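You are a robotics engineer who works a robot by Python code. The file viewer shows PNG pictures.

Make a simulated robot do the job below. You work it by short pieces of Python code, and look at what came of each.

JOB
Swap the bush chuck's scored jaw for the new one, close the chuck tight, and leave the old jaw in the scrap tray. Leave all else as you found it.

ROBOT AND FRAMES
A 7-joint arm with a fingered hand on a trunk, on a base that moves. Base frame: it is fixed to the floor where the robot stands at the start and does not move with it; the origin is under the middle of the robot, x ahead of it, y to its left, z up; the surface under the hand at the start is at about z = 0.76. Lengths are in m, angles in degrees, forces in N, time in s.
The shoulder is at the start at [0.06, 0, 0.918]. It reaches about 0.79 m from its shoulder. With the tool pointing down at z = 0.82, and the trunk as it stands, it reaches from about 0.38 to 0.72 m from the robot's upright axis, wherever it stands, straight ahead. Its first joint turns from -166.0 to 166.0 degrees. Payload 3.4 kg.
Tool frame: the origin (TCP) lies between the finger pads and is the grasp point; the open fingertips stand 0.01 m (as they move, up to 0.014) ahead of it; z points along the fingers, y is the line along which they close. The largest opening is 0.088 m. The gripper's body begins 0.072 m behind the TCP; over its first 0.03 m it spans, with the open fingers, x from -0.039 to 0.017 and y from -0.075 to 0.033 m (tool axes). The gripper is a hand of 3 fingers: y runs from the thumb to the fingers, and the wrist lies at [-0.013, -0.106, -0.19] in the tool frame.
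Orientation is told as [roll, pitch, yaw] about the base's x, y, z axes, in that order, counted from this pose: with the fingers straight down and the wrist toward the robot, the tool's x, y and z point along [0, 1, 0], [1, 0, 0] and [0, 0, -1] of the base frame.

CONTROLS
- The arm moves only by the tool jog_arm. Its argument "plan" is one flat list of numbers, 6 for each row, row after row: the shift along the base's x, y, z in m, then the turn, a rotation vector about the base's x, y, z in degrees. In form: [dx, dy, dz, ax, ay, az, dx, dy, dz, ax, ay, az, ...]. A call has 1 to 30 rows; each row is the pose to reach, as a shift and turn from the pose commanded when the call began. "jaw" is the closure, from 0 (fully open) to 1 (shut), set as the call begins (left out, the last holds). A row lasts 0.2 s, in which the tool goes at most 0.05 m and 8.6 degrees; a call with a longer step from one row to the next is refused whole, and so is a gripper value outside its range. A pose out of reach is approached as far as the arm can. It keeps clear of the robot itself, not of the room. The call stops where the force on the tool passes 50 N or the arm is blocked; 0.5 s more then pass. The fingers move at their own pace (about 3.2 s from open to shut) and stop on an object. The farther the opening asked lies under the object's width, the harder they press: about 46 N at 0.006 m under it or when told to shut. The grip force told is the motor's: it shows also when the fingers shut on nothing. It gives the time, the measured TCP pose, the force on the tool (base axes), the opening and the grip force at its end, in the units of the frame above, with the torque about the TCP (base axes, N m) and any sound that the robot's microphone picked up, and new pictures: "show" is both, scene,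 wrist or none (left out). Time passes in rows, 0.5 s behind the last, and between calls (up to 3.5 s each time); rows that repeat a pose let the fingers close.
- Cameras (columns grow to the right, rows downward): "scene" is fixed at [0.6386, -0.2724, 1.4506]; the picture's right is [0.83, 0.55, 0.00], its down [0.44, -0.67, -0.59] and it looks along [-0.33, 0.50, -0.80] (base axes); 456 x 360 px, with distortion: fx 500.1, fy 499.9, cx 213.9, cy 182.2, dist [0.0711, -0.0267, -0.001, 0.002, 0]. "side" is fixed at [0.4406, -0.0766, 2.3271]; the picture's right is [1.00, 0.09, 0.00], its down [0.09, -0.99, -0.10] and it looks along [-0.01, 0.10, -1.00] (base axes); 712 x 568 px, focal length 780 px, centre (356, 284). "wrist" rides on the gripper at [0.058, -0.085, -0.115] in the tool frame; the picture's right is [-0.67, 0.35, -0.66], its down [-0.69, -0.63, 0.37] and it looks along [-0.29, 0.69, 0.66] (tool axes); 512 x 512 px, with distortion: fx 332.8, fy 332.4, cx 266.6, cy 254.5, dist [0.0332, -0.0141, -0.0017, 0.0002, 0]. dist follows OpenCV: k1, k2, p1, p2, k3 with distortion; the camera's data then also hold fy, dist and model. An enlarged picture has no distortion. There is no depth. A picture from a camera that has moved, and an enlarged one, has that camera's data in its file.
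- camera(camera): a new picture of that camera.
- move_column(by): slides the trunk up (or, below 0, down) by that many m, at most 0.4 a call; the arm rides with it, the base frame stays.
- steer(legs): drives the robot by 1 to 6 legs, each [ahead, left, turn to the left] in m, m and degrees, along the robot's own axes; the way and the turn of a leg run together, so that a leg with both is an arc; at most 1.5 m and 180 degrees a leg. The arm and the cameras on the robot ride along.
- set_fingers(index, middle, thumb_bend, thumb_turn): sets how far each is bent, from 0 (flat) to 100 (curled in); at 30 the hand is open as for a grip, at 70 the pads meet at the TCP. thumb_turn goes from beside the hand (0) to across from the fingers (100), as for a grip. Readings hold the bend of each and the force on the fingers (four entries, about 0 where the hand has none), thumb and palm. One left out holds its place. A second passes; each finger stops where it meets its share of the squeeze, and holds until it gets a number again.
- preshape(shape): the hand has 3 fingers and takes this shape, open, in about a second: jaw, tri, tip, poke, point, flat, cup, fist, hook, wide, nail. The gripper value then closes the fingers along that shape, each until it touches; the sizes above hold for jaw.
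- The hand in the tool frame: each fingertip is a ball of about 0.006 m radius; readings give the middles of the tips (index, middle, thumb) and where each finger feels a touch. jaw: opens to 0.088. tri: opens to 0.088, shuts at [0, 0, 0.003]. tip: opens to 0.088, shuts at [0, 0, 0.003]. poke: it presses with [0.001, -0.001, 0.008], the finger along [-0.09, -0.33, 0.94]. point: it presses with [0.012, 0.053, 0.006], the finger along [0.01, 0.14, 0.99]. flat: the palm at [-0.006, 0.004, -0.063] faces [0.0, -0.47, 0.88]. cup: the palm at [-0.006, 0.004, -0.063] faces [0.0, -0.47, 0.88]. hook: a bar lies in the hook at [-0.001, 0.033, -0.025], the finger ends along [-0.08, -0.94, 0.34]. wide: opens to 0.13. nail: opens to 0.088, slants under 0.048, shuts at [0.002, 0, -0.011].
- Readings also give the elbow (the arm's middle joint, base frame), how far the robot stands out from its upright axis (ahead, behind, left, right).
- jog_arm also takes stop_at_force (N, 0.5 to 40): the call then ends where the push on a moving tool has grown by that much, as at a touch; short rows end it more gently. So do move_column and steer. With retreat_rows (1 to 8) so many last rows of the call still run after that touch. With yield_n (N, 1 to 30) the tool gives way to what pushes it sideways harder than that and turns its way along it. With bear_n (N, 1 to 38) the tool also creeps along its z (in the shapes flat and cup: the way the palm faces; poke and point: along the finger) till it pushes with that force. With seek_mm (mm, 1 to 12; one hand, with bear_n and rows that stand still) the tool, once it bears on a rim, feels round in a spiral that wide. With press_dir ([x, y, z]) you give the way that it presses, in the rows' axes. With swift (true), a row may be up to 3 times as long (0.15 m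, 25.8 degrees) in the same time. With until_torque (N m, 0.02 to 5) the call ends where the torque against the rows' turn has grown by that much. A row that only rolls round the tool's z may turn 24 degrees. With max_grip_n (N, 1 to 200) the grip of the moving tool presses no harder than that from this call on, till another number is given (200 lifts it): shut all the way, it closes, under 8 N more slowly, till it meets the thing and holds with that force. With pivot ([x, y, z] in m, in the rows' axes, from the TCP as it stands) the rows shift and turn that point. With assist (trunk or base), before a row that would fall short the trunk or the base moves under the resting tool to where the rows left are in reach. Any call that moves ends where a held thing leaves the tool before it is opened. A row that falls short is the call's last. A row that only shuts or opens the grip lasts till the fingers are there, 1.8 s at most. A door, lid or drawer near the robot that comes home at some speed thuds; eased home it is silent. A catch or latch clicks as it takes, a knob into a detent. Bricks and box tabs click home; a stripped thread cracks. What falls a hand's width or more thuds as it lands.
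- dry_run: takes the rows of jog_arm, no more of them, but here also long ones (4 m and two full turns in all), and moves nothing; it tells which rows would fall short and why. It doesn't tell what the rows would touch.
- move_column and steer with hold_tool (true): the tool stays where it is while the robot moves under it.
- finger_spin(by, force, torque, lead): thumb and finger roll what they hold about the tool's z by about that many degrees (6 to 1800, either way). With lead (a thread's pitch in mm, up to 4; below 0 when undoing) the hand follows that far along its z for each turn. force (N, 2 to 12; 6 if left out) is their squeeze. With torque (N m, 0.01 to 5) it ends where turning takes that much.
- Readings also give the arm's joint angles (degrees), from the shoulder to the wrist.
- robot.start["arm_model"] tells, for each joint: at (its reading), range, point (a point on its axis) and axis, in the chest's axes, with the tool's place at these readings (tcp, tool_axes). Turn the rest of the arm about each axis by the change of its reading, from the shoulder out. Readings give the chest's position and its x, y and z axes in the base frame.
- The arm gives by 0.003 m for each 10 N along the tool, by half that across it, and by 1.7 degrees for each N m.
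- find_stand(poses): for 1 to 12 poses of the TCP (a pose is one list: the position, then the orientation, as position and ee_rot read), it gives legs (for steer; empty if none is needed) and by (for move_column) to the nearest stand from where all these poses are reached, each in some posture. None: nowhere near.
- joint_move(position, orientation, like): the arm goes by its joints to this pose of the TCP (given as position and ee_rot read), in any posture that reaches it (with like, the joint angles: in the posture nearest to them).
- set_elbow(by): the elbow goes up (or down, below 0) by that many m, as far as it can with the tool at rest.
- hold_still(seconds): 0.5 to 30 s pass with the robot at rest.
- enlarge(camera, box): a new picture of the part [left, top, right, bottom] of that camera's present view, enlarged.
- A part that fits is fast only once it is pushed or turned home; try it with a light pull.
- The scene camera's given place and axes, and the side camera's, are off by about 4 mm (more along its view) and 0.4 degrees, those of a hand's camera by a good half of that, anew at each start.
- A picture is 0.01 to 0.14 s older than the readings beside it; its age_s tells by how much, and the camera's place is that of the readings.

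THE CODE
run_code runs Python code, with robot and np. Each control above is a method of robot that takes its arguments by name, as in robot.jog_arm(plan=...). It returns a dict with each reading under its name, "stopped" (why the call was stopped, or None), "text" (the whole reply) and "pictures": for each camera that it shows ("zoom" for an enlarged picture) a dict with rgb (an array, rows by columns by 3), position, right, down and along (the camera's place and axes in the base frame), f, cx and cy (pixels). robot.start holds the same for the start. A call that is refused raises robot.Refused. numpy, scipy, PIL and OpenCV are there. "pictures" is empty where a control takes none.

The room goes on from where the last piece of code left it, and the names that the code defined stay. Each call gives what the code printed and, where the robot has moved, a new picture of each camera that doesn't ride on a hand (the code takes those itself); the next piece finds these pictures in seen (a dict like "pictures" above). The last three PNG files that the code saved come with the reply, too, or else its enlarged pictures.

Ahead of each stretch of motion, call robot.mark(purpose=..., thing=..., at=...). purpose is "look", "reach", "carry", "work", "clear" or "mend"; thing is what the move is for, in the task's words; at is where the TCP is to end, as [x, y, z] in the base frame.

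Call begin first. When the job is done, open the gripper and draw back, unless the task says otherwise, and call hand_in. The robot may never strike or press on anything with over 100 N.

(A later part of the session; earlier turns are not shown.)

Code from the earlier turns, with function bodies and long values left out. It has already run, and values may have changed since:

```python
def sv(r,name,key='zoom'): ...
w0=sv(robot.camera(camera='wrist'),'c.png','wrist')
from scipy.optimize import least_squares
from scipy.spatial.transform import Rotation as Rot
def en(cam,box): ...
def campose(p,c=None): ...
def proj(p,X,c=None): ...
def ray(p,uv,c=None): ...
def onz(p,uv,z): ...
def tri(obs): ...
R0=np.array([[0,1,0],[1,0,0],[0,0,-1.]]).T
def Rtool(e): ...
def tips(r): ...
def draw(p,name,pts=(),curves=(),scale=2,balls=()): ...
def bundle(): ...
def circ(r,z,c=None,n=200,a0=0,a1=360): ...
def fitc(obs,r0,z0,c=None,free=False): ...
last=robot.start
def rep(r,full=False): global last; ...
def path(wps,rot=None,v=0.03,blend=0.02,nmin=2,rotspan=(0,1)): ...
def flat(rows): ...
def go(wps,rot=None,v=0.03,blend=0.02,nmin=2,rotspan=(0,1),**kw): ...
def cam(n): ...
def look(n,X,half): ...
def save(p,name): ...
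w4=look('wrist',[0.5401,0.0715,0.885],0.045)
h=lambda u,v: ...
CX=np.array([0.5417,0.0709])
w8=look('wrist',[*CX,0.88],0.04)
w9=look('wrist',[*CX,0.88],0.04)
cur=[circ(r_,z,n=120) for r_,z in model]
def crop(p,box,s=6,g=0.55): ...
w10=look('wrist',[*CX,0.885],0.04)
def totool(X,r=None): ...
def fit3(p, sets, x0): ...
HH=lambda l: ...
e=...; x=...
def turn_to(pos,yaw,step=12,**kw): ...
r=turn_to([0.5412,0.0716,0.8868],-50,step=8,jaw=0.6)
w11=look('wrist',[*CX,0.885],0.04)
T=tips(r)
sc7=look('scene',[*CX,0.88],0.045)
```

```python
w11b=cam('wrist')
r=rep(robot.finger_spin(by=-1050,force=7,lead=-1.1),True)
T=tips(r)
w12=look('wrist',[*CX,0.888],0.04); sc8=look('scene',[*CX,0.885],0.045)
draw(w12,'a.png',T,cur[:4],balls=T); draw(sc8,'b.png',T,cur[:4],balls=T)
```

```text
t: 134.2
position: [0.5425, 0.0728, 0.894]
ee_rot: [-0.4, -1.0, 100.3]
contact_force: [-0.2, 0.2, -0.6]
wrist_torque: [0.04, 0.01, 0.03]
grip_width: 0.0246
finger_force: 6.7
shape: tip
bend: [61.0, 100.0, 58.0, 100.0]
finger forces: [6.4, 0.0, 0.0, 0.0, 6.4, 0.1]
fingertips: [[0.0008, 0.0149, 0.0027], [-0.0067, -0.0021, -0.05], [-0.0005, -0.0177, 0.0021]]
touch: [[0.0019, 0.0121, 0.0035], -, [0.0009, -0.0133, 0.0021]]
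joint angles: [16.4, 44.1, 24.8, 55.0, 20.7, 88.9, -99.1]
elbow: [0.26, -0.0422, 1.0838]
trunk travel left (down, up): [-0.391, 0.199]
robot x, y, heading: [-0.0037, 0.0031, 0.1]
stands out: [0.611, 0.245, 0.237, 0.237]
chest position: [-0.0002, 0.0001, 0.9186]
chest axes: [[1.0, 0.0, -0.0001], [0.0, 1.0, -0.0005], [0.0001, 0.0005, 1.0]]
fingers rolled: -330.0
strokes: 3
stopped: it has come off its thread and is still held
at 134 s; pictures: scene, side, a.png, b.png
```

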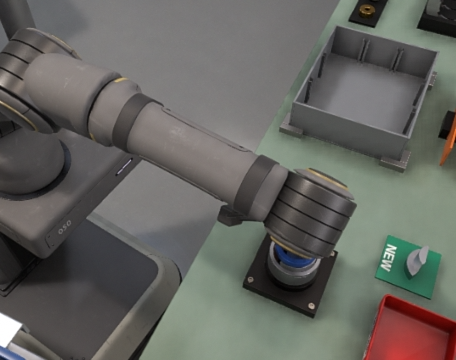

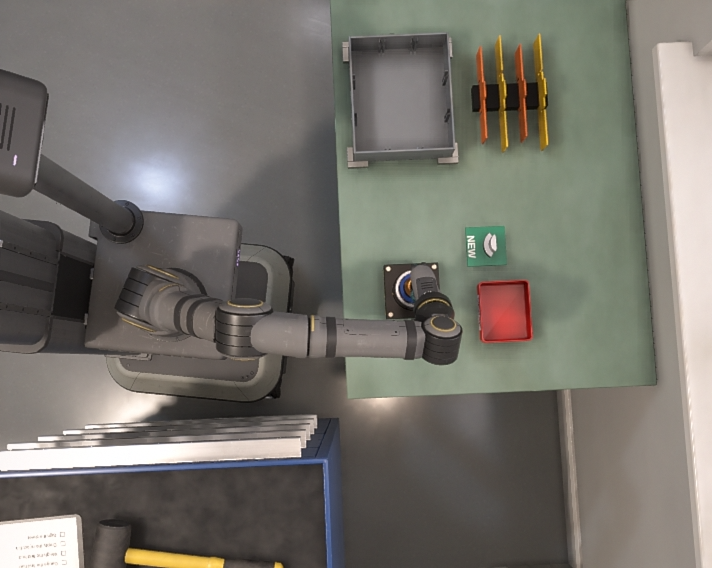

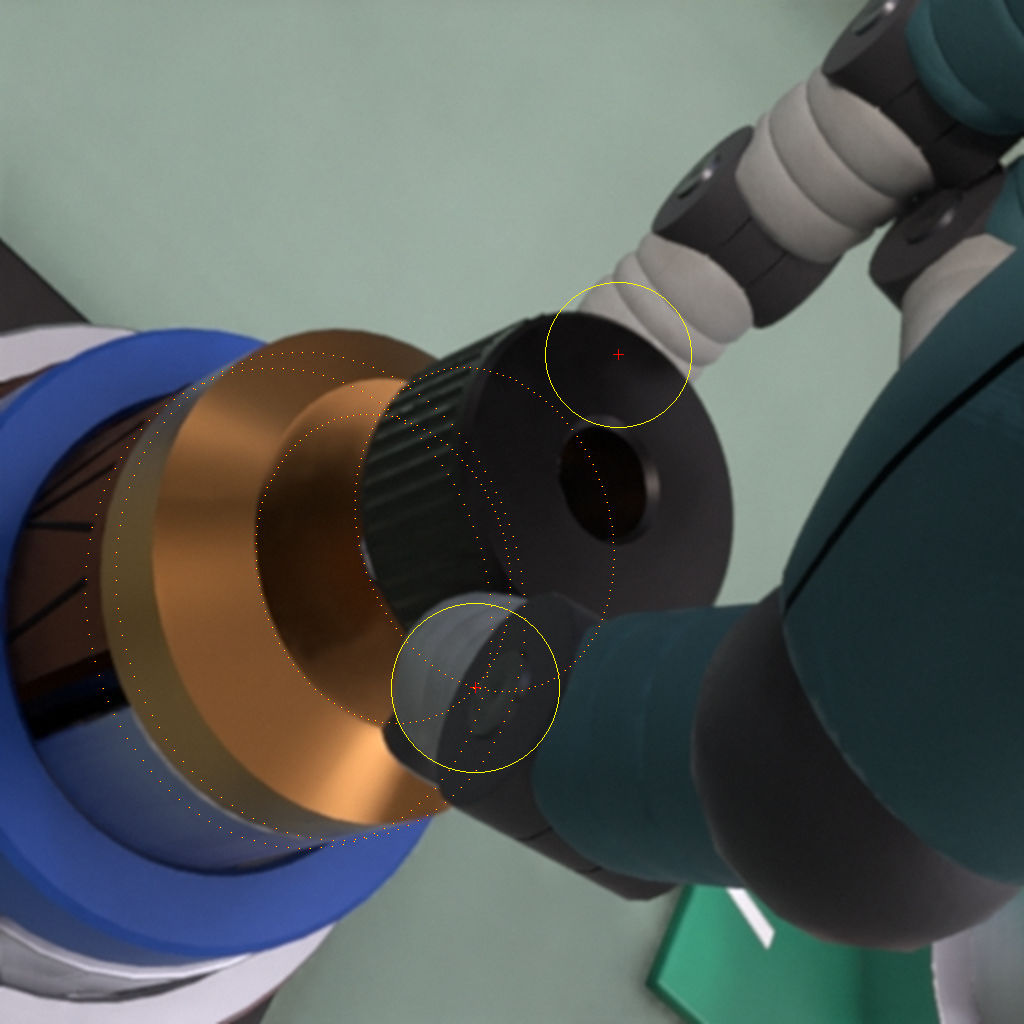

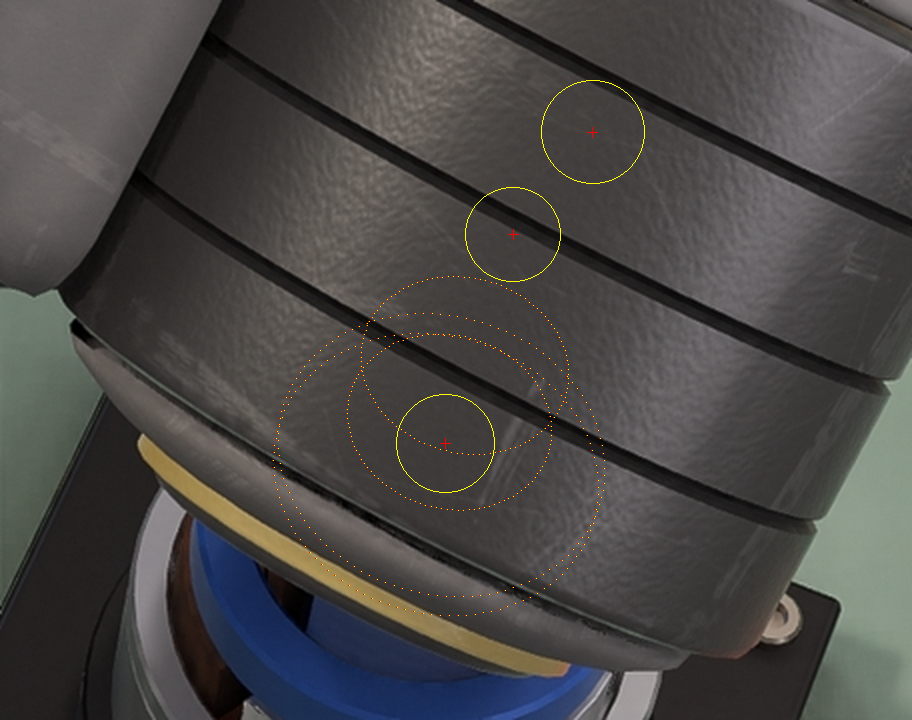

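```python
NUT=np.array([0.49,0.20])
robot.mark(purpose='carry',thing="the chuck's knurled nut, to the bench",at=[*NUT,0.772])
p=np.array(last['position'])
r=go([[p[0],p[1],0.935],[*NUT,0.90],[*NUT,0.783]],rot=[0,0,8],v=0.03,blend=0.05,rotspan=(0.08,0.85),nmin=28)
print(r['text'])
T=tips(r)
w13=look('wrist',[*NUT,0.775],0.04); sc9=look('scene',[*NUT,0.775],0.045)
draw(w13,'a.png',T,balls=T); draw(sc9,'b.png',T,balls=T)
```

```text
t 140.1 pos [0.4877, 0.2, 0.7836] rot [-0.2, -0.2, 8.1] F [-0.3, 0.1, -1.7] T [-0.04, 0.0, -0.01] w 0.0194 gf 9.5 ff [8.5, 0.0, 0.1, 0.0, 8.7, 0.0] stop None
    {'touch': [[-0.0001, 0.0118, 0.0045], None, [-0.0012, -0.0137, 0.0028]], "joints allow a turn about the tool's z of": [130.0, -10.0]}
t: 140.1
position: [0.4877, 0.2, 0.7836]
ee_rot: [-0.2, -0.2, 8.1]
contact_force: [-0.3, 0.1, -1.7]
wrist_torque: [-0.04, 0.0, -0.01]
grip_width: 0.0194
finger_force: 9.5
shape: tip
bend: [61.0, 100.0, 60.0, 100.0]
finger forces: [8.5, 0.0, 0.1, 0.0, 8.7, 0.0]
fingertips: [[0.0006, 0.0151, 0.0036], [-0.0067, -0.0021, -0.05], [-0.0011, -0.0177, 0.0026]]
touch: [[-0.0001, 0.0118, 0.0045], -, [-0.0012, -0.0137, 0.0028]]
joint angles: [-32.6, 18.2, -5.1, 113.6, -39.8, 16.6, 55.3]
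elbow: [0.1588, 0.0589, 1.1552]
joints allow a turn about the tool's z of: [130.0, -10.0]
trunk travel left (down, up): [-0.391, 0.199]
robot x, y, heading: [-0.0037, 0.0031, 0.1]
stands out: [0.526, 0.245, 0.263, 0.237]
chest position: [-0.0005, 0.0005, 0.9186]
chest axes: [[1.0, 0.0, 0.0003], [0.0, 1.0, -0.0009], [-0.0003, 0.0009, 1.0]]
at 140 s; pictures: scene, side, a.png, b.png
```

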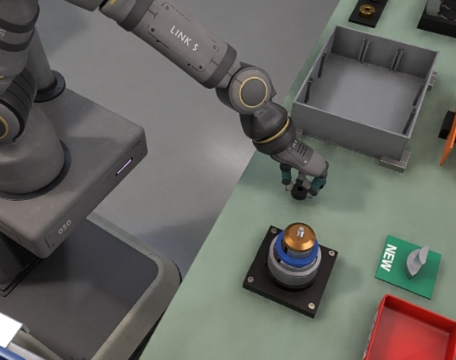

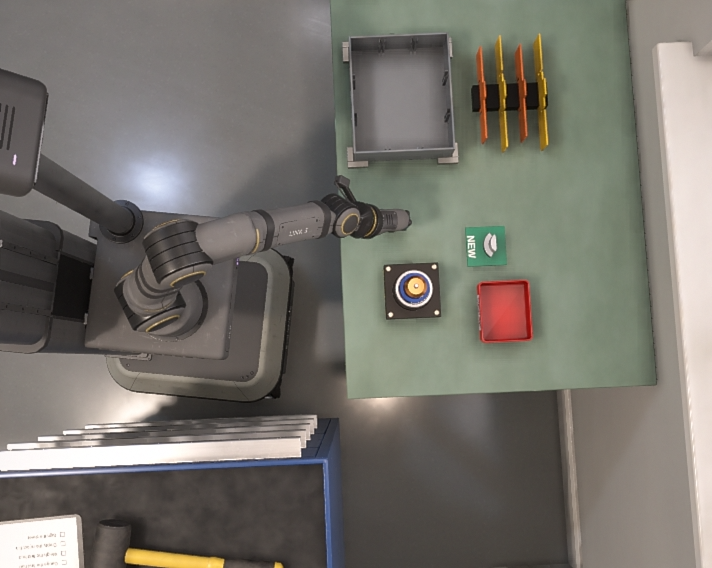

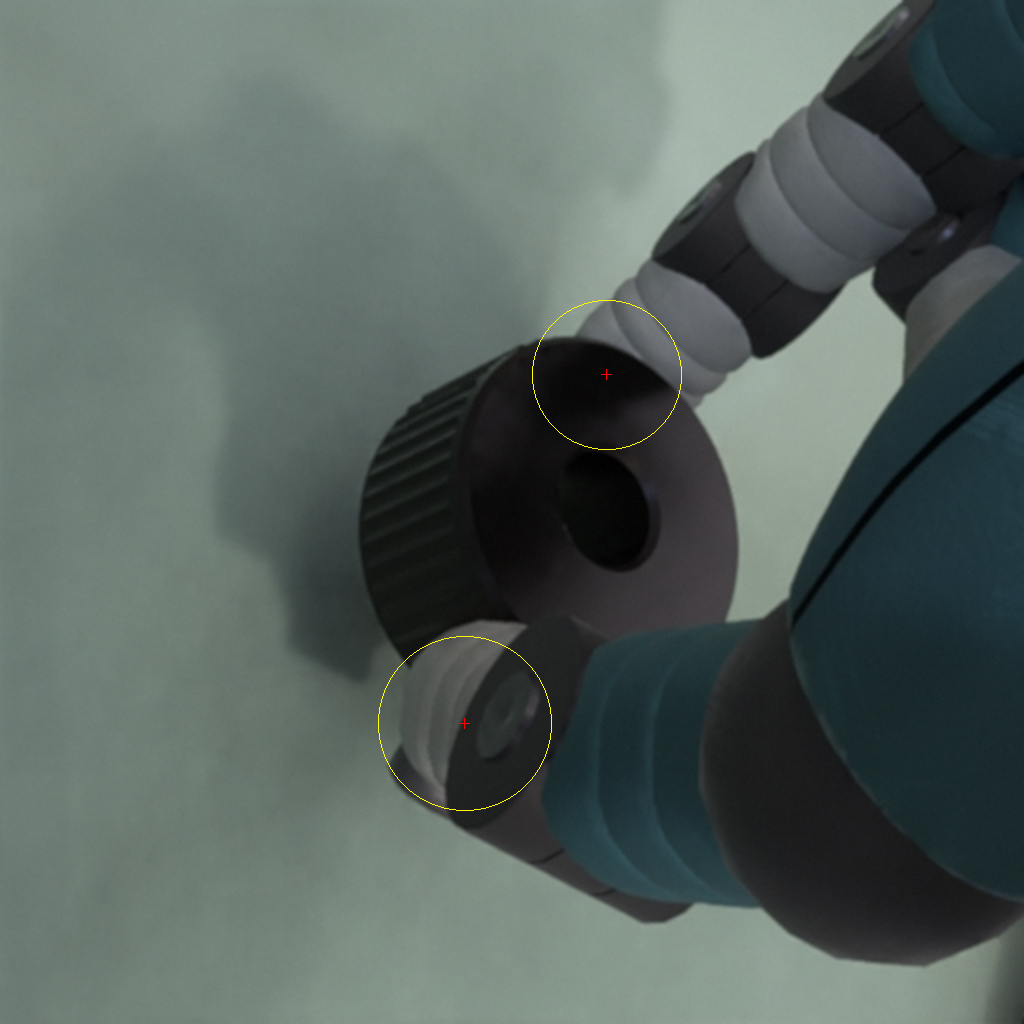

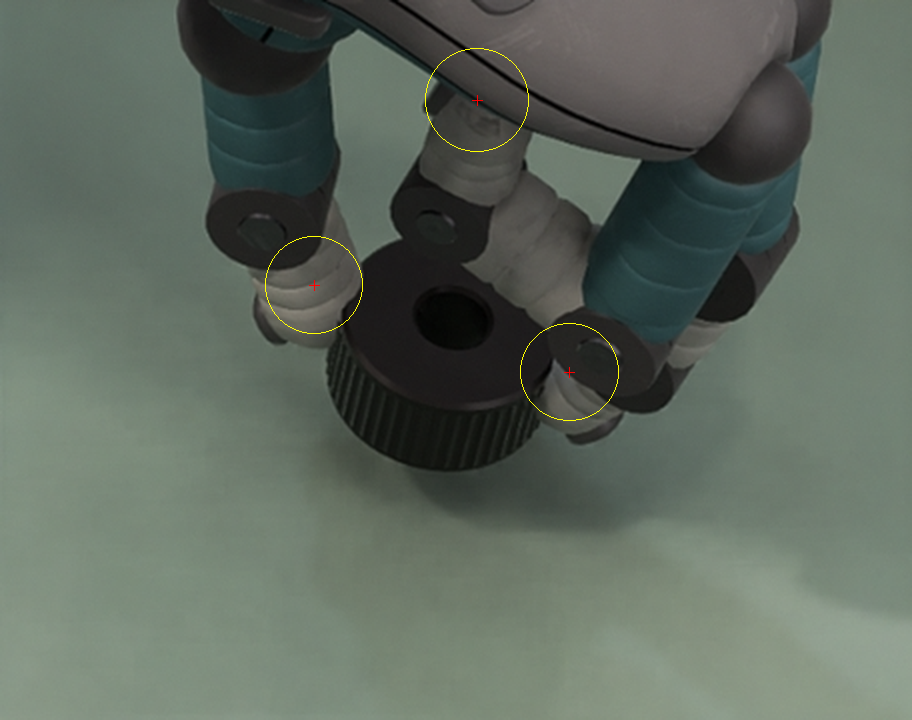

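```python
def down(d,step=0.002,f=3,**kw):
    n=int(np.ceil(abs(d)/step)); return rep(robot.jog_arm(plan=flat([[0,0,-d*(i+1)/n,0,0,0] for i in range(n)]),stop_at_force=f,**kw))
r=down(0.015)
nut_down=r
c1=look('scene',[*CX,0.855],0.045); c2=look('side',[*CX,0.855],0.055)
save(c1,'a.png'); draw(c1,'a.png'); save(c2,'b.png')
```

```text
t 142.4 pos [0.4885, 0.2014, 0.7715] rot [-0.2, -0.2, 8.1] F [0.3, 0.1, 0.5] T [0.02, -0.01, -0.02] w 0.0206 gf 10.5 ff [9.3, 0.1, 0.1, 0.1, 9.2, 0.0] stop stopped in row 8: the force on the tool changed by as much as was asked; the commanded pose now lies on the row's line, as far along as the tool got
    {'touch': [[-0.0003, 0.0122, 0.004], None, [-0.0011, -0.0146, 0.0025]], "joints allow a turn about the tool's z of": [140.0, -160.0], 'stopped in row 8': "the force on the tool changed by as much as was asked; the commanded pose now lies on the row's line, as far along as the tool got"}
at 142 s; pictures: scene, side, a.png, b.png
```

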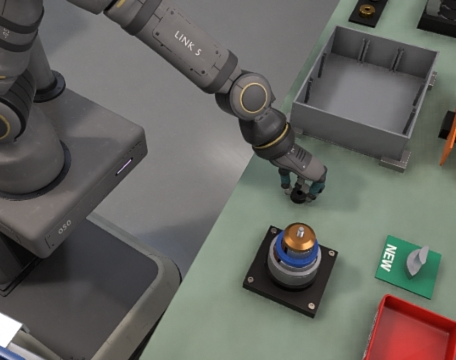

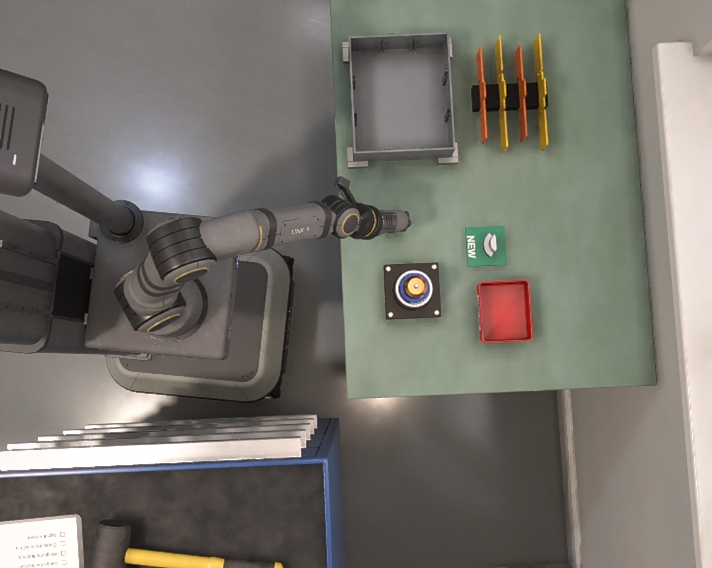

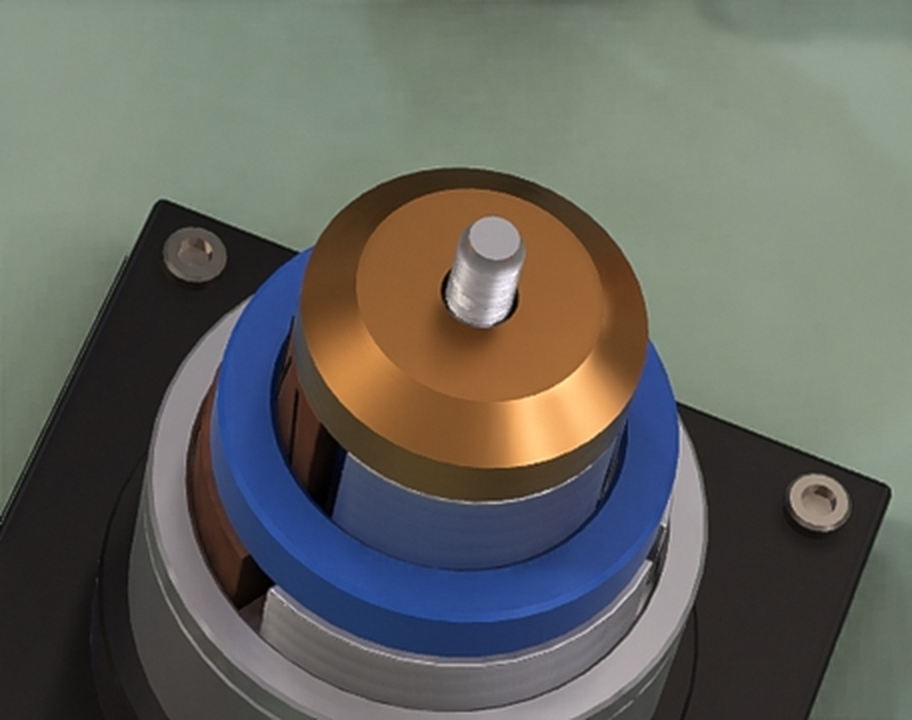

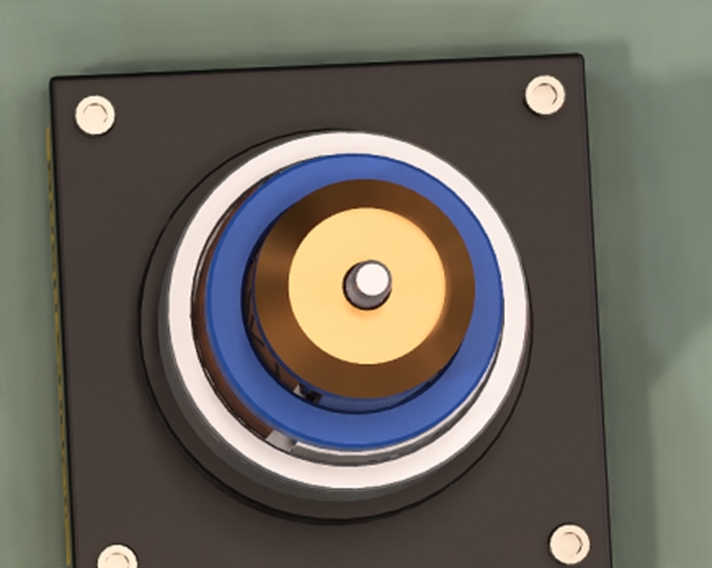

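```python
print('cap top',fitc([(c1,HH([(357,285),(470,400),(602,300),(480,189)])),(c2,[(289,286),(445,286),(367,208),(367,364)])],.015,.87,free=True))
print('rim top',fitc([(c1,HH([(302,305),(465,467),(647,335),(470,168),(350,420),(590,425)])),(c2,[(255,289),(474,289),(364,180),(364,398)])],.021,.863,free=True))
print('stud',tri([(c1,h(494,238)),(c2,(372,278))]))
robot.mark(purpose='clear',thing="the chuck's knurled nut",at=[0.4885,0.2014,0.83])
rep(robot.jog_arm(plan=[0]*6,jaw=0.55))
robot.mark(purpose='reach',thing="the chuck's brass cap",at=[*CX,0.8645])
p=np.array(last['position'])
r=go([[p[0],p[1],0.93],[CX[0],CX[1]+0.01,0.945],[*CX,0.925]],rot=[0,0,8],v=0.042,blend=0.07,jaw=0.25)
r=rep(robot.preshape(shape='tri'),True)
```

```text
cap top (array([0.015 , 0.8725, 0.5417, 0.0706]), array([ 0.2,  0. , -0.4,  0.1, -0.3,  0.2,  0.1, -0.1]))
rim top (array([0.0211, 0.8675, 0.5414, 0.0703]), array([-0.2,  0.3,  0.2,  0.1,  0.9, -1.2, -0.6,  0.5,  0.2, -0.2]))
stud (array([0.5416, 0.0709, 0.8851]), [np.float64(0.3), np.float64(0.3)])
t 143.7 pos [0.4883, 0.2002, 0.7713] rot [-0.2, -0.2, 8.1] F [0.6, -0.3, 0.3] T [-0.02, -0.04, -0.01] w 0.0391 gf 0.0 ff [0.0, 0.1, 0.1, 0.0, 0.0, 0.1] stop None
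    {'mean force': [-0.04, -0.02, 0.3], "joints allow a turn about the tool's z of": [140.0, -160.0]}
t 146.4 pos [0.5411, 0.0694, 0.9265] rot [0.3, 0.0, 8.1] F [0.0, -0.1, 0.1] T [-0.04, 0.02, 0.0] w 0.066 gf 0.2 ff [0.1, 0.0, 0.0, 0.0, 0.0, 0.0] stop None
    {"joints allow a turn about the tool's z of": [110.0, -100.0]}
t: 147.3
position: [0.5411, 0.0694, 0.9264]
ee_rot: [0.3, 0.0, 8.1]
contact_force: [-0.3, 0.3, 0.8]
wrist_torque: [0.04, 0.03, -0.04]
grip_width: 0.0793
finger_force: 0.1
shape: tri
bend: [30.0, 35.0, 36.0, 99.0]
finger forces: [0.0, 0.0, 0.0, 0.0, 0.0, 0.0]
fingertips: [[0.0074, 0.0487, 0.0015], [-0.0076, 0.0459, 0.0048], [0.0, -0.0486, 0.0006]]
joint angles: [-7.5, 8.8, -1.4, 97.4, 2.6, 36.9, -3.4]
elbow: [0.135, 0.0083, 1.1692]
trunk travel left (down, up): [-0.392, 0.198]
robot x, y, heading: [-0.0037, 0.0031, 0.1]
stands out: [0.606, 0.245, 0.237, 0.237]
chest position: [-0.0006, 0.0003, 0.9186]
chest axes: [[1.0, 0.0, 0.0003], [0.0, 1.0, -0.0006], [-0.0003, 0.0006, 1.0]]
at 147 s; pictures: scene, side
```

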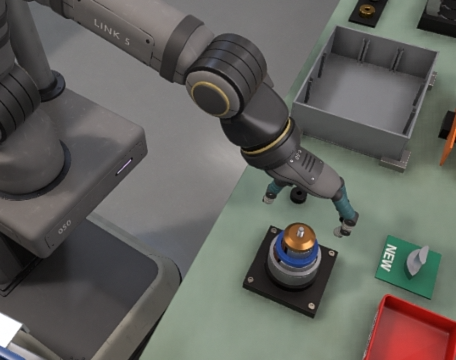

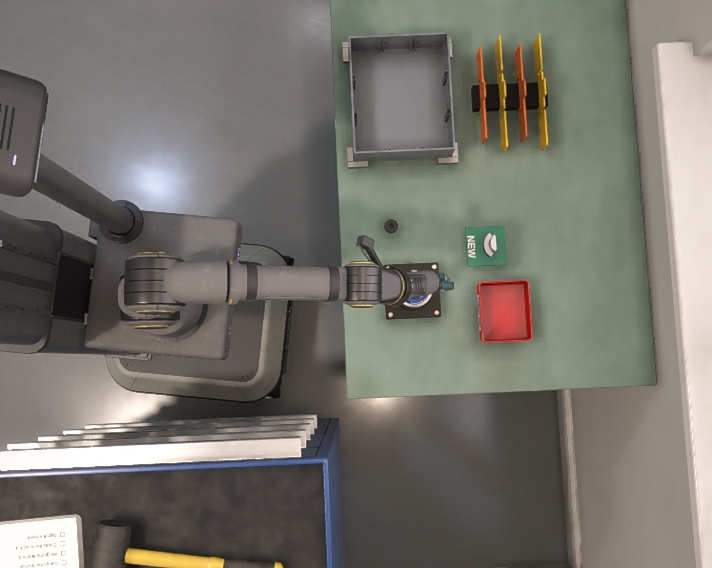

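```python
model=[(.003,.885),(.015,.872),(.021,.866),(.021,.8585),(.029,.8405),(.022,.8405),(.029,.8325),(.035,.8235),(.031,.8235)]
cur=[circ(r_,z,n=120) for r_,z in model]
r=go([[0.5413,0.0712,0.884]],rot=[0,0,8],v=0.012,jaw=0.38)
print(r['fingertips'],r['bend'])
T=tips(r)
w14=look('wrist',[*CX,0.865],0.05); sc10=look('scene',[*CX,0.865],0.045)
draw(w14,'a.png',T,cur,balls=T); draw(sc10,'b.png',T,cur,balls=T)
```

```text
t 151.0 pos [0.5418, 0.0736, 0.8826] rot [-0.3, 0.4, 8.0] F [-0.2, 0.4, 0.2] T [0.03, -0.04, 0.03] w 0.0564 gf 0.0 ff [0.0, 0.1, 0.0, 0.0, 0.0, 0.0] stop None
    {"joints allow a turn about the tool's z of": [120.0, -110.0]}
[[0.0074, 0.0334, 0.004], [-0.0073, 0.0332, 0.0032], [0.0006, -0.0325, 0.0032]] [45.0, 45.0, 44.0, 99.0]
at 151 s; pictures: scene, side, a.png, b.png
```

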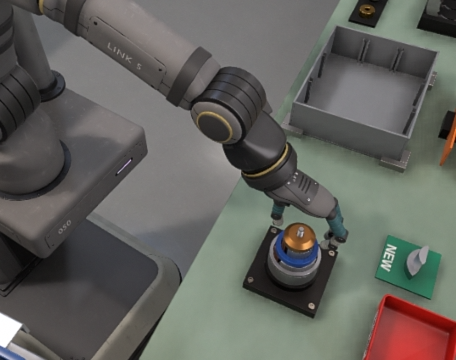

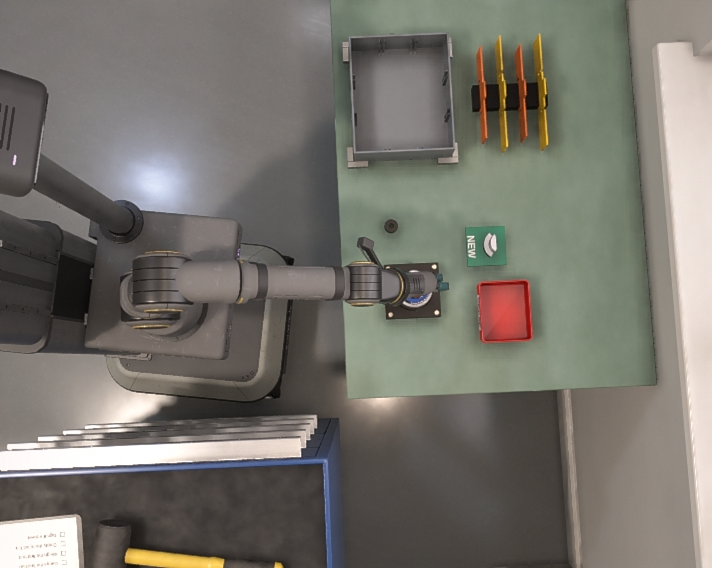

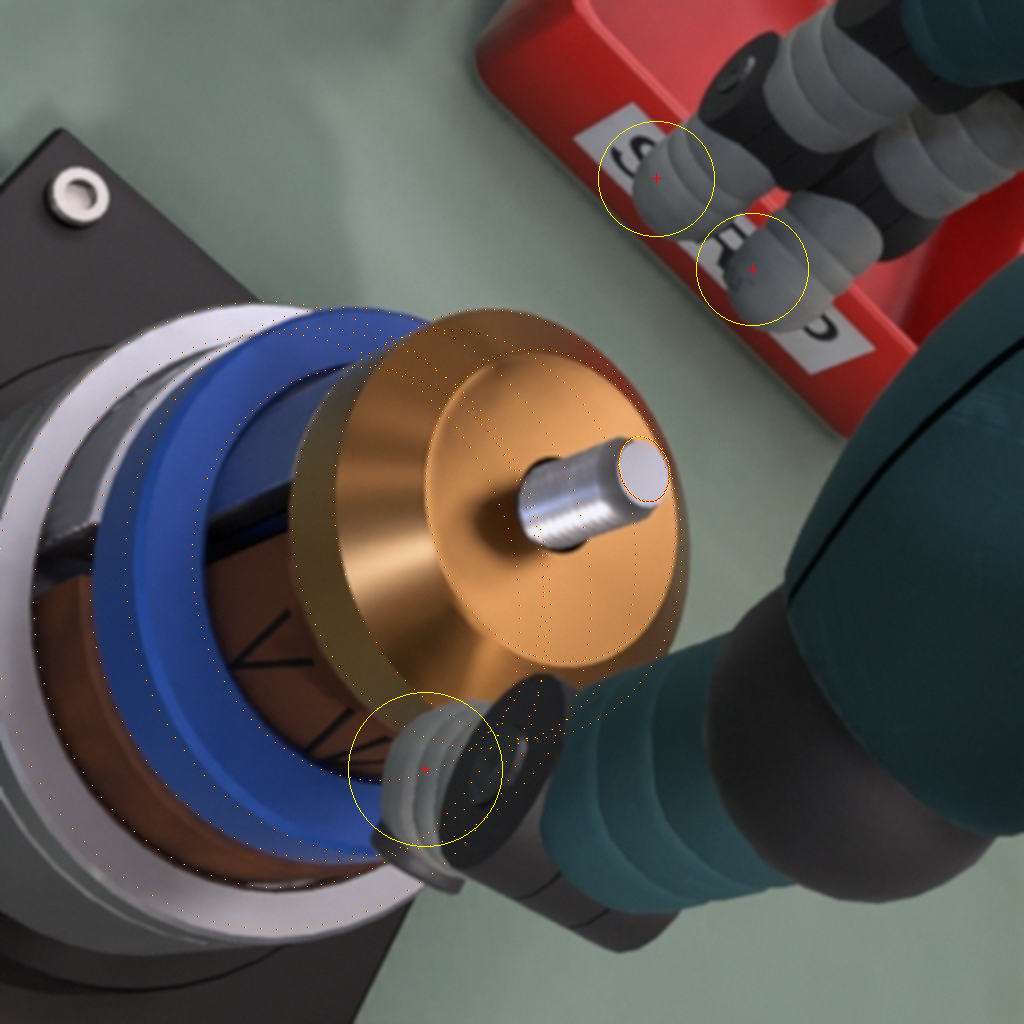

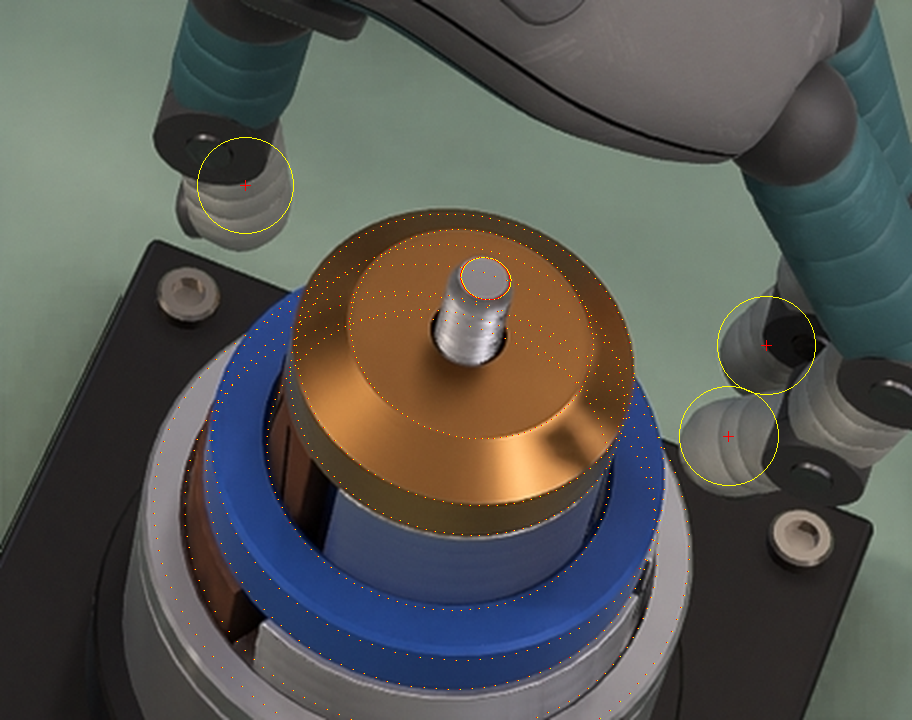

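```python
rr=robot.camera(camera='wrist'); print(rr['text']); print(rr.keys())
pc=rr['pictures']['wrist']; print(pc['position'], totool(pc['position']), totool(w0['position'],robot.start))
print(Rtool(robot.start['ee_rot']).T@np.array([w0['right'],w0['down'],w0['along']]).T)
```

```text
taken
dict_keys(['stopped', 'text', 'taken', 'pictures'])
[0.4501 0.1188 0.9975] [ 0.0569 -0.0853 -0.1146] [ 0.0594 -0.0859 -0.1136]
[[-0.6684 -0.6876 -0.2835]
 [ 0.3504 -0.6274  0.6954]
 [-0.6561  0.3656  0.6602]]
at 151 s; pictures: none, as the robot has not moved
```

```python
pairs=[([0.4275,0.0782,1.0208],[0,0,-0.1],w0),([0.541,0.0722,0.9073],[-.1,-.1,-.1],w4),([0.5416,0.0713,0.8823],[.3,.2,-.1],w8),([0.5417,0.0717,0.8849],[.4,.1,.5],w9),([0.539,0.0724,0.8903],[-.7,-.4,100],w10),([0.5406,0.0698,0.8865],[0,-.2,-49.8],w11),([0.5425,0.0728,0.894],[-.4,-1,100.3],w12),([0.4877,0.2,0.7836],[-.2,-.2,8.1],w13),(last['position'],last['ee_rot'],w14)]
def Rc(p):
    R=np.array([p['right'],p['down'],p['along']],float).T; u,s,vt=np.linalg.svd(R); return u@vt
offs=np.array([Rtool(e).T@(p['position']-np.array(x)) for x,e,p in pairs]); Rm=Rot.from_matrix([Rtool(e).T@Rc(p) for x,e,p in pairs])
print(offs*1000, offs.mean(0)*1000, offs.std(0)*1000); print((Rm*Rm.mean().inv()).as_rotvec(degrees=True)); print(Rm.mean().as_matrix())
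OFF=offs.mean(0); RM=Rm.mean().as_matrix()
def tcp_from(p):
    Rt=Rc(p)@RM.T; return p['position']-Rt@OFF, Rot.from_matrix(Rt@R0.T).as_euler('xyz',degrees=True)
for x,e,p in pairs: print(x,e,*tcp_from(p))
```

```text
[[  59.3502  -85.9037 -113.6   ]
 [  58.1517  -84.9024 -114.55  ]
 [  58.3477  -86.1001 -113.8962]
 [  59.5499  -85.5917 -114.7379]
 [  57.7128  -86.0833 -112.3171]
 [  58.8087  -85.1509 -113.9979]
 [  59.4154  -85.5398 -115.9281]
 [  58.7537  -83.8049 -114.999 ]
 [  56.923   -85.317  -114.6068]] [  58.557   -85.3771 -114.2926] [0.8195 0.6769 0.9524]
[[-0.0177 -0.0254 -0.1381]
 [ 0.086  -0.008  -0.0703]
 [-0.0189  0.0284 -0.038 ]
 [-0.0797 -0.083   0.0077]
 [-0.0594  0.1803  0.0566]
 [ 0.1261  0.1159  0.0752]
 [ 0.0479 -0.0443 -0.0337]
 [ 0.0297 -0.0057  0.093 ]
 [-0.1139 -0.1583  0.0476]]
[[-0.6696 -0.6859 -0.2849]
 [ 0.3489 -0.6291  0.6946]
 [-0.6557  0.3657  0.6606]]
[0.4275, 0.0782, 1.0208] [0, 0, -0.1] [0.4272 0.0791 1.0202] [-0.0254 -0.0177  0.0381]
[0.541, 0.0722, 0.9073] [-0.1, -0.1, -0.1] [0.5414 0.0719 0.9074] [-0.1081 -0.0138 -0.0299]
[0.5416, 0.0713, 0.8823] [0.3, 0.2, -0.1] [0.541  0.0712 0.8819] [ 0.3286  0.1809 -0.0621]
[0.5417, 0.0717, 0.8849] [0.4, 0.1, 0.5] [0.5416 0.0725 0.8856] [0.317  0.0203 0.4918]
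[0.539, 0.0724, 0.8903] [-0.7, -0.4, 100] [0.5397 0.0719 0.8882] [-0.5192 -0.46   99.9441]
[0.5406, 0.0698, 0.8865] [0, -0.2, -49.8] [0.5408 0.0701 0.8859] [  0.1161  -0.0738 -49.875 ]
[0.5425, 0.0728, 0.894] [-0.4, -1, 100.3] [0.5417 0.0724 0.8956] [ -0.4449  -0.9518 100.3333]
[0.4877, 0.2, 0.7836] [-0.2, -0.2, 8.1] [0.4891 0.2002 0.7843] [-0.2054 -0.1706  8.0069]
[0.5418, 0.0736, 0.8826] [-0.3, 0.4, 8.0] [0.5423 0.0716 0.8833] [-0.4585  0.2857  7.9531]
at 151 s; pictures: none, as the robot has not moved
```

```python
def sync():
    global last
    p=cam('wrist'); x,e=tcp_from(p); last=dict(last); last['position']=x; last['ee_rot']=e; return p
def rep(r,full=False):
    global last,wcur; last=r
    wcur=sync()
    if full: print(r['text']); print('steady',last['position'],last['ee_rot'].round(2)); return last
    print('t',r['t'],'pos',last['position'],'rot',last['ee_rot'].round(1),'F',r['contact_force'],'T',r['wrist_torque'],'w',r['grip_width'],'gf',r['finger_force'],'ff',r['finger forces'],'stop',r['stopped'])
    ex={k:v for k,v in r.items() if k not in robot.start and not k.startswith(('stopped','joints'))}
    if ex: print('   ',ex)
    return last
sync()
r=go([[0.5415,0.0709,0.8658]],rot=[0,0,8],v=0.01,jaw=0.44)
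r=rep(robot.jog_arm(plan=[0]*6,jaw=1.0,max_grip_n=8),True)
cap_grip=r
T=tips(r)
w15=look('wrist',[*CX,0.865],0.05); sc11=look('scene',[*CX,0.865],0.045)
draw(w15,'a.png',T,cur[:4],balls=T); draw(sc11,'b.png',T,balls=T)
```

```text
t 152.3 pos [0.5403 0.0727 0.8669] rot [0.2 0.1 8. ] F [-0.5, 0.6, -0.3] T [0.04, 0.02, 0.01] w 0.0492 gf 0.1 ff [0.1, 0.0, 0.0, 0.0, 0.0, 0.1] stop None
t: 153.7
position: [0.5398, 0.0715, 0.8652]
ee_rot: [0.2, 0.1, 8.1]
contact_force: [0.6, 0.9, 0.0]
mean force: [0.14, -0.04, -0.04]
wrist_torque: [-0.01, -0.01, -0.01]
grip_width: 0.0355
finger_force: 8.5
shape: tri
bend: [54.0, 55.0, 53.0, 100.0]
finger forces: [4.0, 3.5, 0.1, 0.1, 7.6, 0.0]
fingertips: [[0.0089, 0.0226, 0.0018], [-0.0063, 0.0236, 0.003], [-0.0003, -0.0251, 0.0025]]
touch: [[0.0068, 0.0185, 0.0024], [-0.0061, 0.019, 0.0026], [0.002, -0.0207, 0.0038]]
joint angles: [-7.5, 12.1, -1.0, 104.8, 2.9, 26.2, -3.6]
elbow: [0.1481, 0.012, 1.1653]
joints allow a turn about the tool's z of: [0.0, -120.0]
trunk travel left (down, up): [-0.392, 0.198]
robot x, y, heading: [-0.0037, 0.0031, 0.1]
stands out: [0.596, 0.245, 0.237, 0.237]
chest position: [-0.0005, 0.0003, 0.9186]
chest axes: [[1.0, 0.0, 0.0002], [0.0, 1.0, -0.0006], [-0.0002, 0.0006, 1.0]]
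steady [0.5408 0.0724 0.8664] [0.18 0.07 7.98]
at 154 s; pictures: scene, side, a.png, b.png
```

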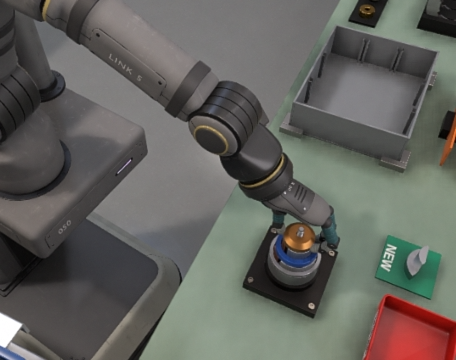

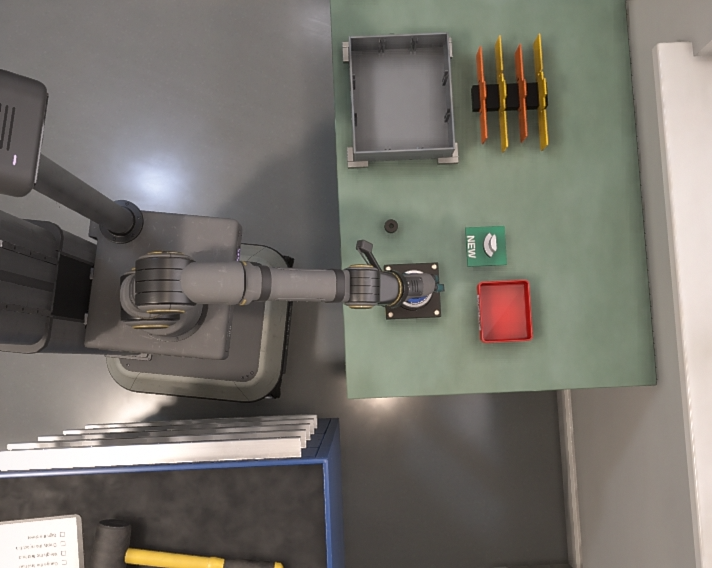

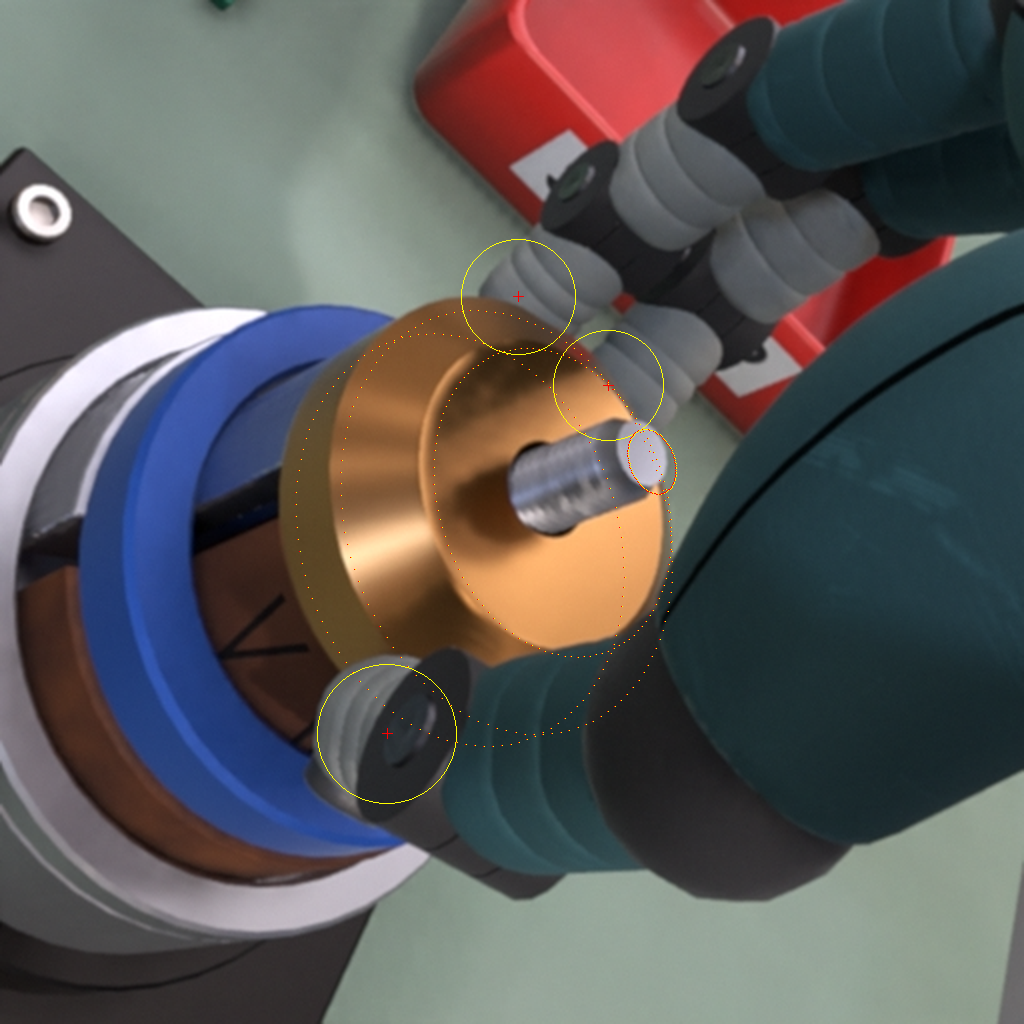

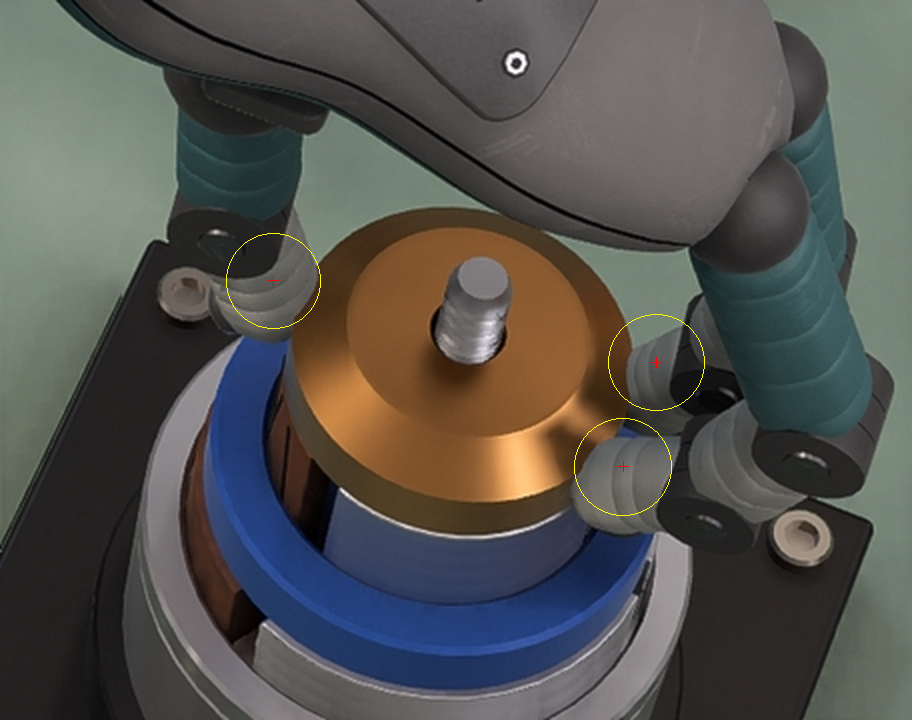

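```python
def sync():
    global last
    p=cam('wrist'); x,e=tcp_from(p); last=dict(last); last['position']=0.6*x+0.4*np.array(last['position']); last['ee_rot']=0.6*e+0.4*np.array(last['ee_rot']); return p
CAP=np.array([0.575,0.215])
robot.mark(purpose='carry',thing="the chuck's brass cap, to the bench",at=[*CAP,0.77])
zs=[.002,.005,.009,.014,.02,.026,.032,.038,.044,.05,.055,.058]
r=rep(robot.jog_arm(plan=flat([[0,0,z,0,0,0] for z in zs]),stop_at_force=6))
T=tips(r)
w16=look('wrist',[*CX,0.875],0.065); sc12=look('scene',[*CX,0.87],0.05)
draw(w16,'a.png'); draw(sc12,'b.png')
```

```text
t 157.1 pos [0.5411 0.0733 0.9238] rot [0.2 0.1 8.1] F [-0.2, -0.4, -1.6] T [-0.01, 0.0, 0.02] w 0.0355 gf 7.1 ff [4.5, 3.4, 0.0, 0.1, 7.9, 0.0] stop None
    {'touch': [[0.0066, 0.0195, 0.0027], [-0.0059, 0.0193, 0.0035], [0.0009, -0.0208, 0.0028]]}
at 157 s; pictures: scene, side, a.png, b.png
```

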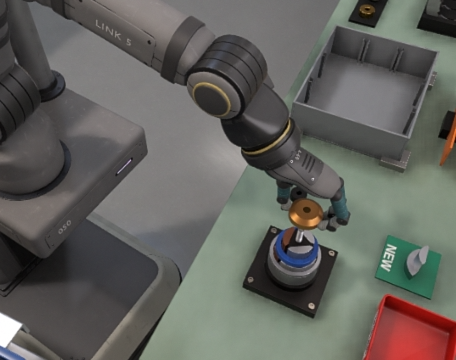

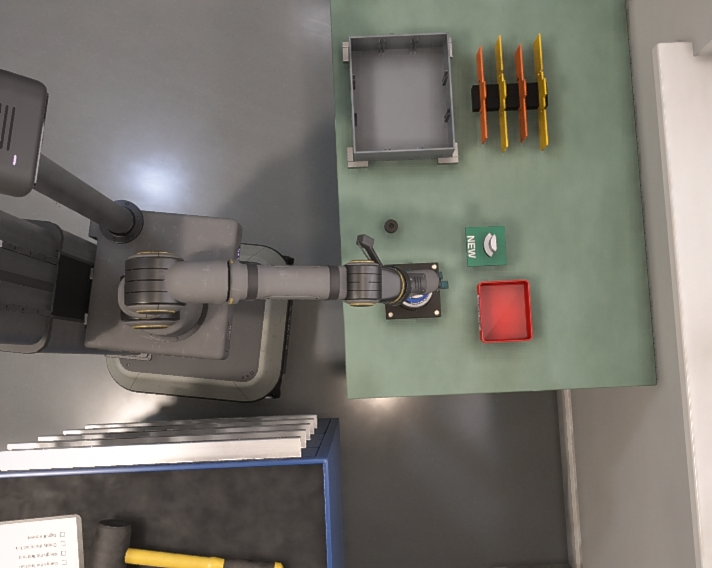

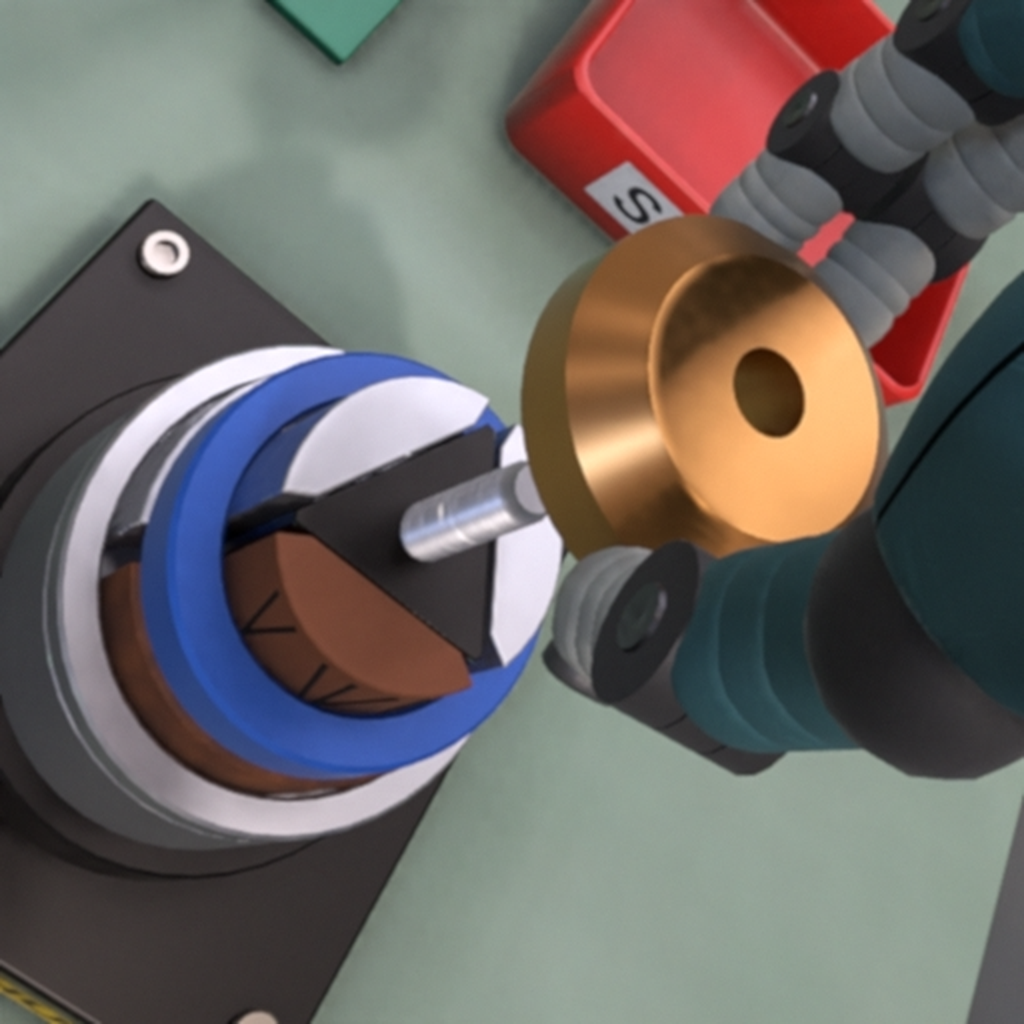

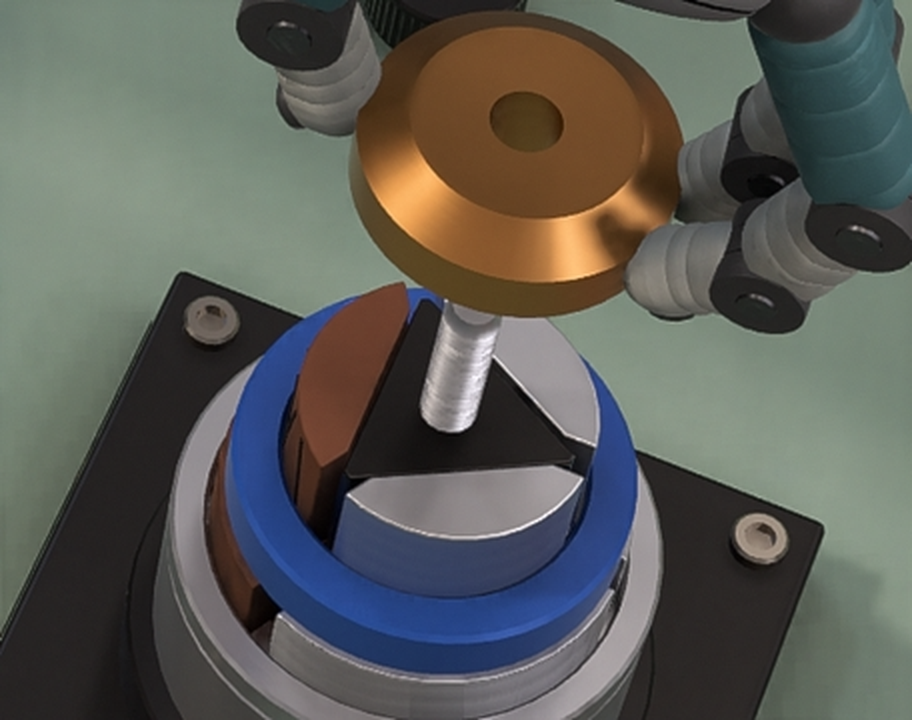

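```python
p=np.array(last['position'])
r=go([[CAP[0],CAP[1],0.93],[*CAP,0.785]],rot=[0,0,8],v=0.032,blend=0.08)
r=down(0.02)
cap_down=r
T=tips(r)
sc13=look('scene',[*CX,0.845],0.04); sd13=look('side',[*CX,0.845],0.045); sc14=look('scene',[*CAP,0.77],0.05)
draw(sc13,'a.png'); draw(sd13,'b.png'); save(sc14,'c.png')
```

```text
t 160.2 pos [0.5745 0.2139 0.7845] rot [ 0.3 -0.3  8. ] F [0.6, -0.4, -1.7] T [0.01, 0.02, 0.02] w 0.0354 gf 8.2 ff [4.3, 3.4, 0.1, 0.1, 7.8, 0.1] stop None
    {'touch': [[0.007, 0.0192, 0.0029], [-0.0053, 0.0189, 0.0031], [0.001, -0.0207, 0.0028]]}
t 162.8 pos [0.5755 0.2135 0.7698] rot [ 0.3 -0.2  8. ] F [0.1, 0.8, -1.0] T [-0.01, -0.01, 0.0] w 0.0354 gf 8.4 ff [4.7, 3.4, 0.1, 0.0, 8.7, 0.0] stop stopped in row 10: the force on the tool changed by as much as was asked; the commanded pose now lies on the row's line, as far along as the tool got
    {'touch': [[0.0063, 0.0194, 0.003], [-0.006, 0.0194, 0.0024], [0.0019, -0.022, 0.0027]]}
at 163 s; pictures: scene, side, a.png, b.png, c.png
```

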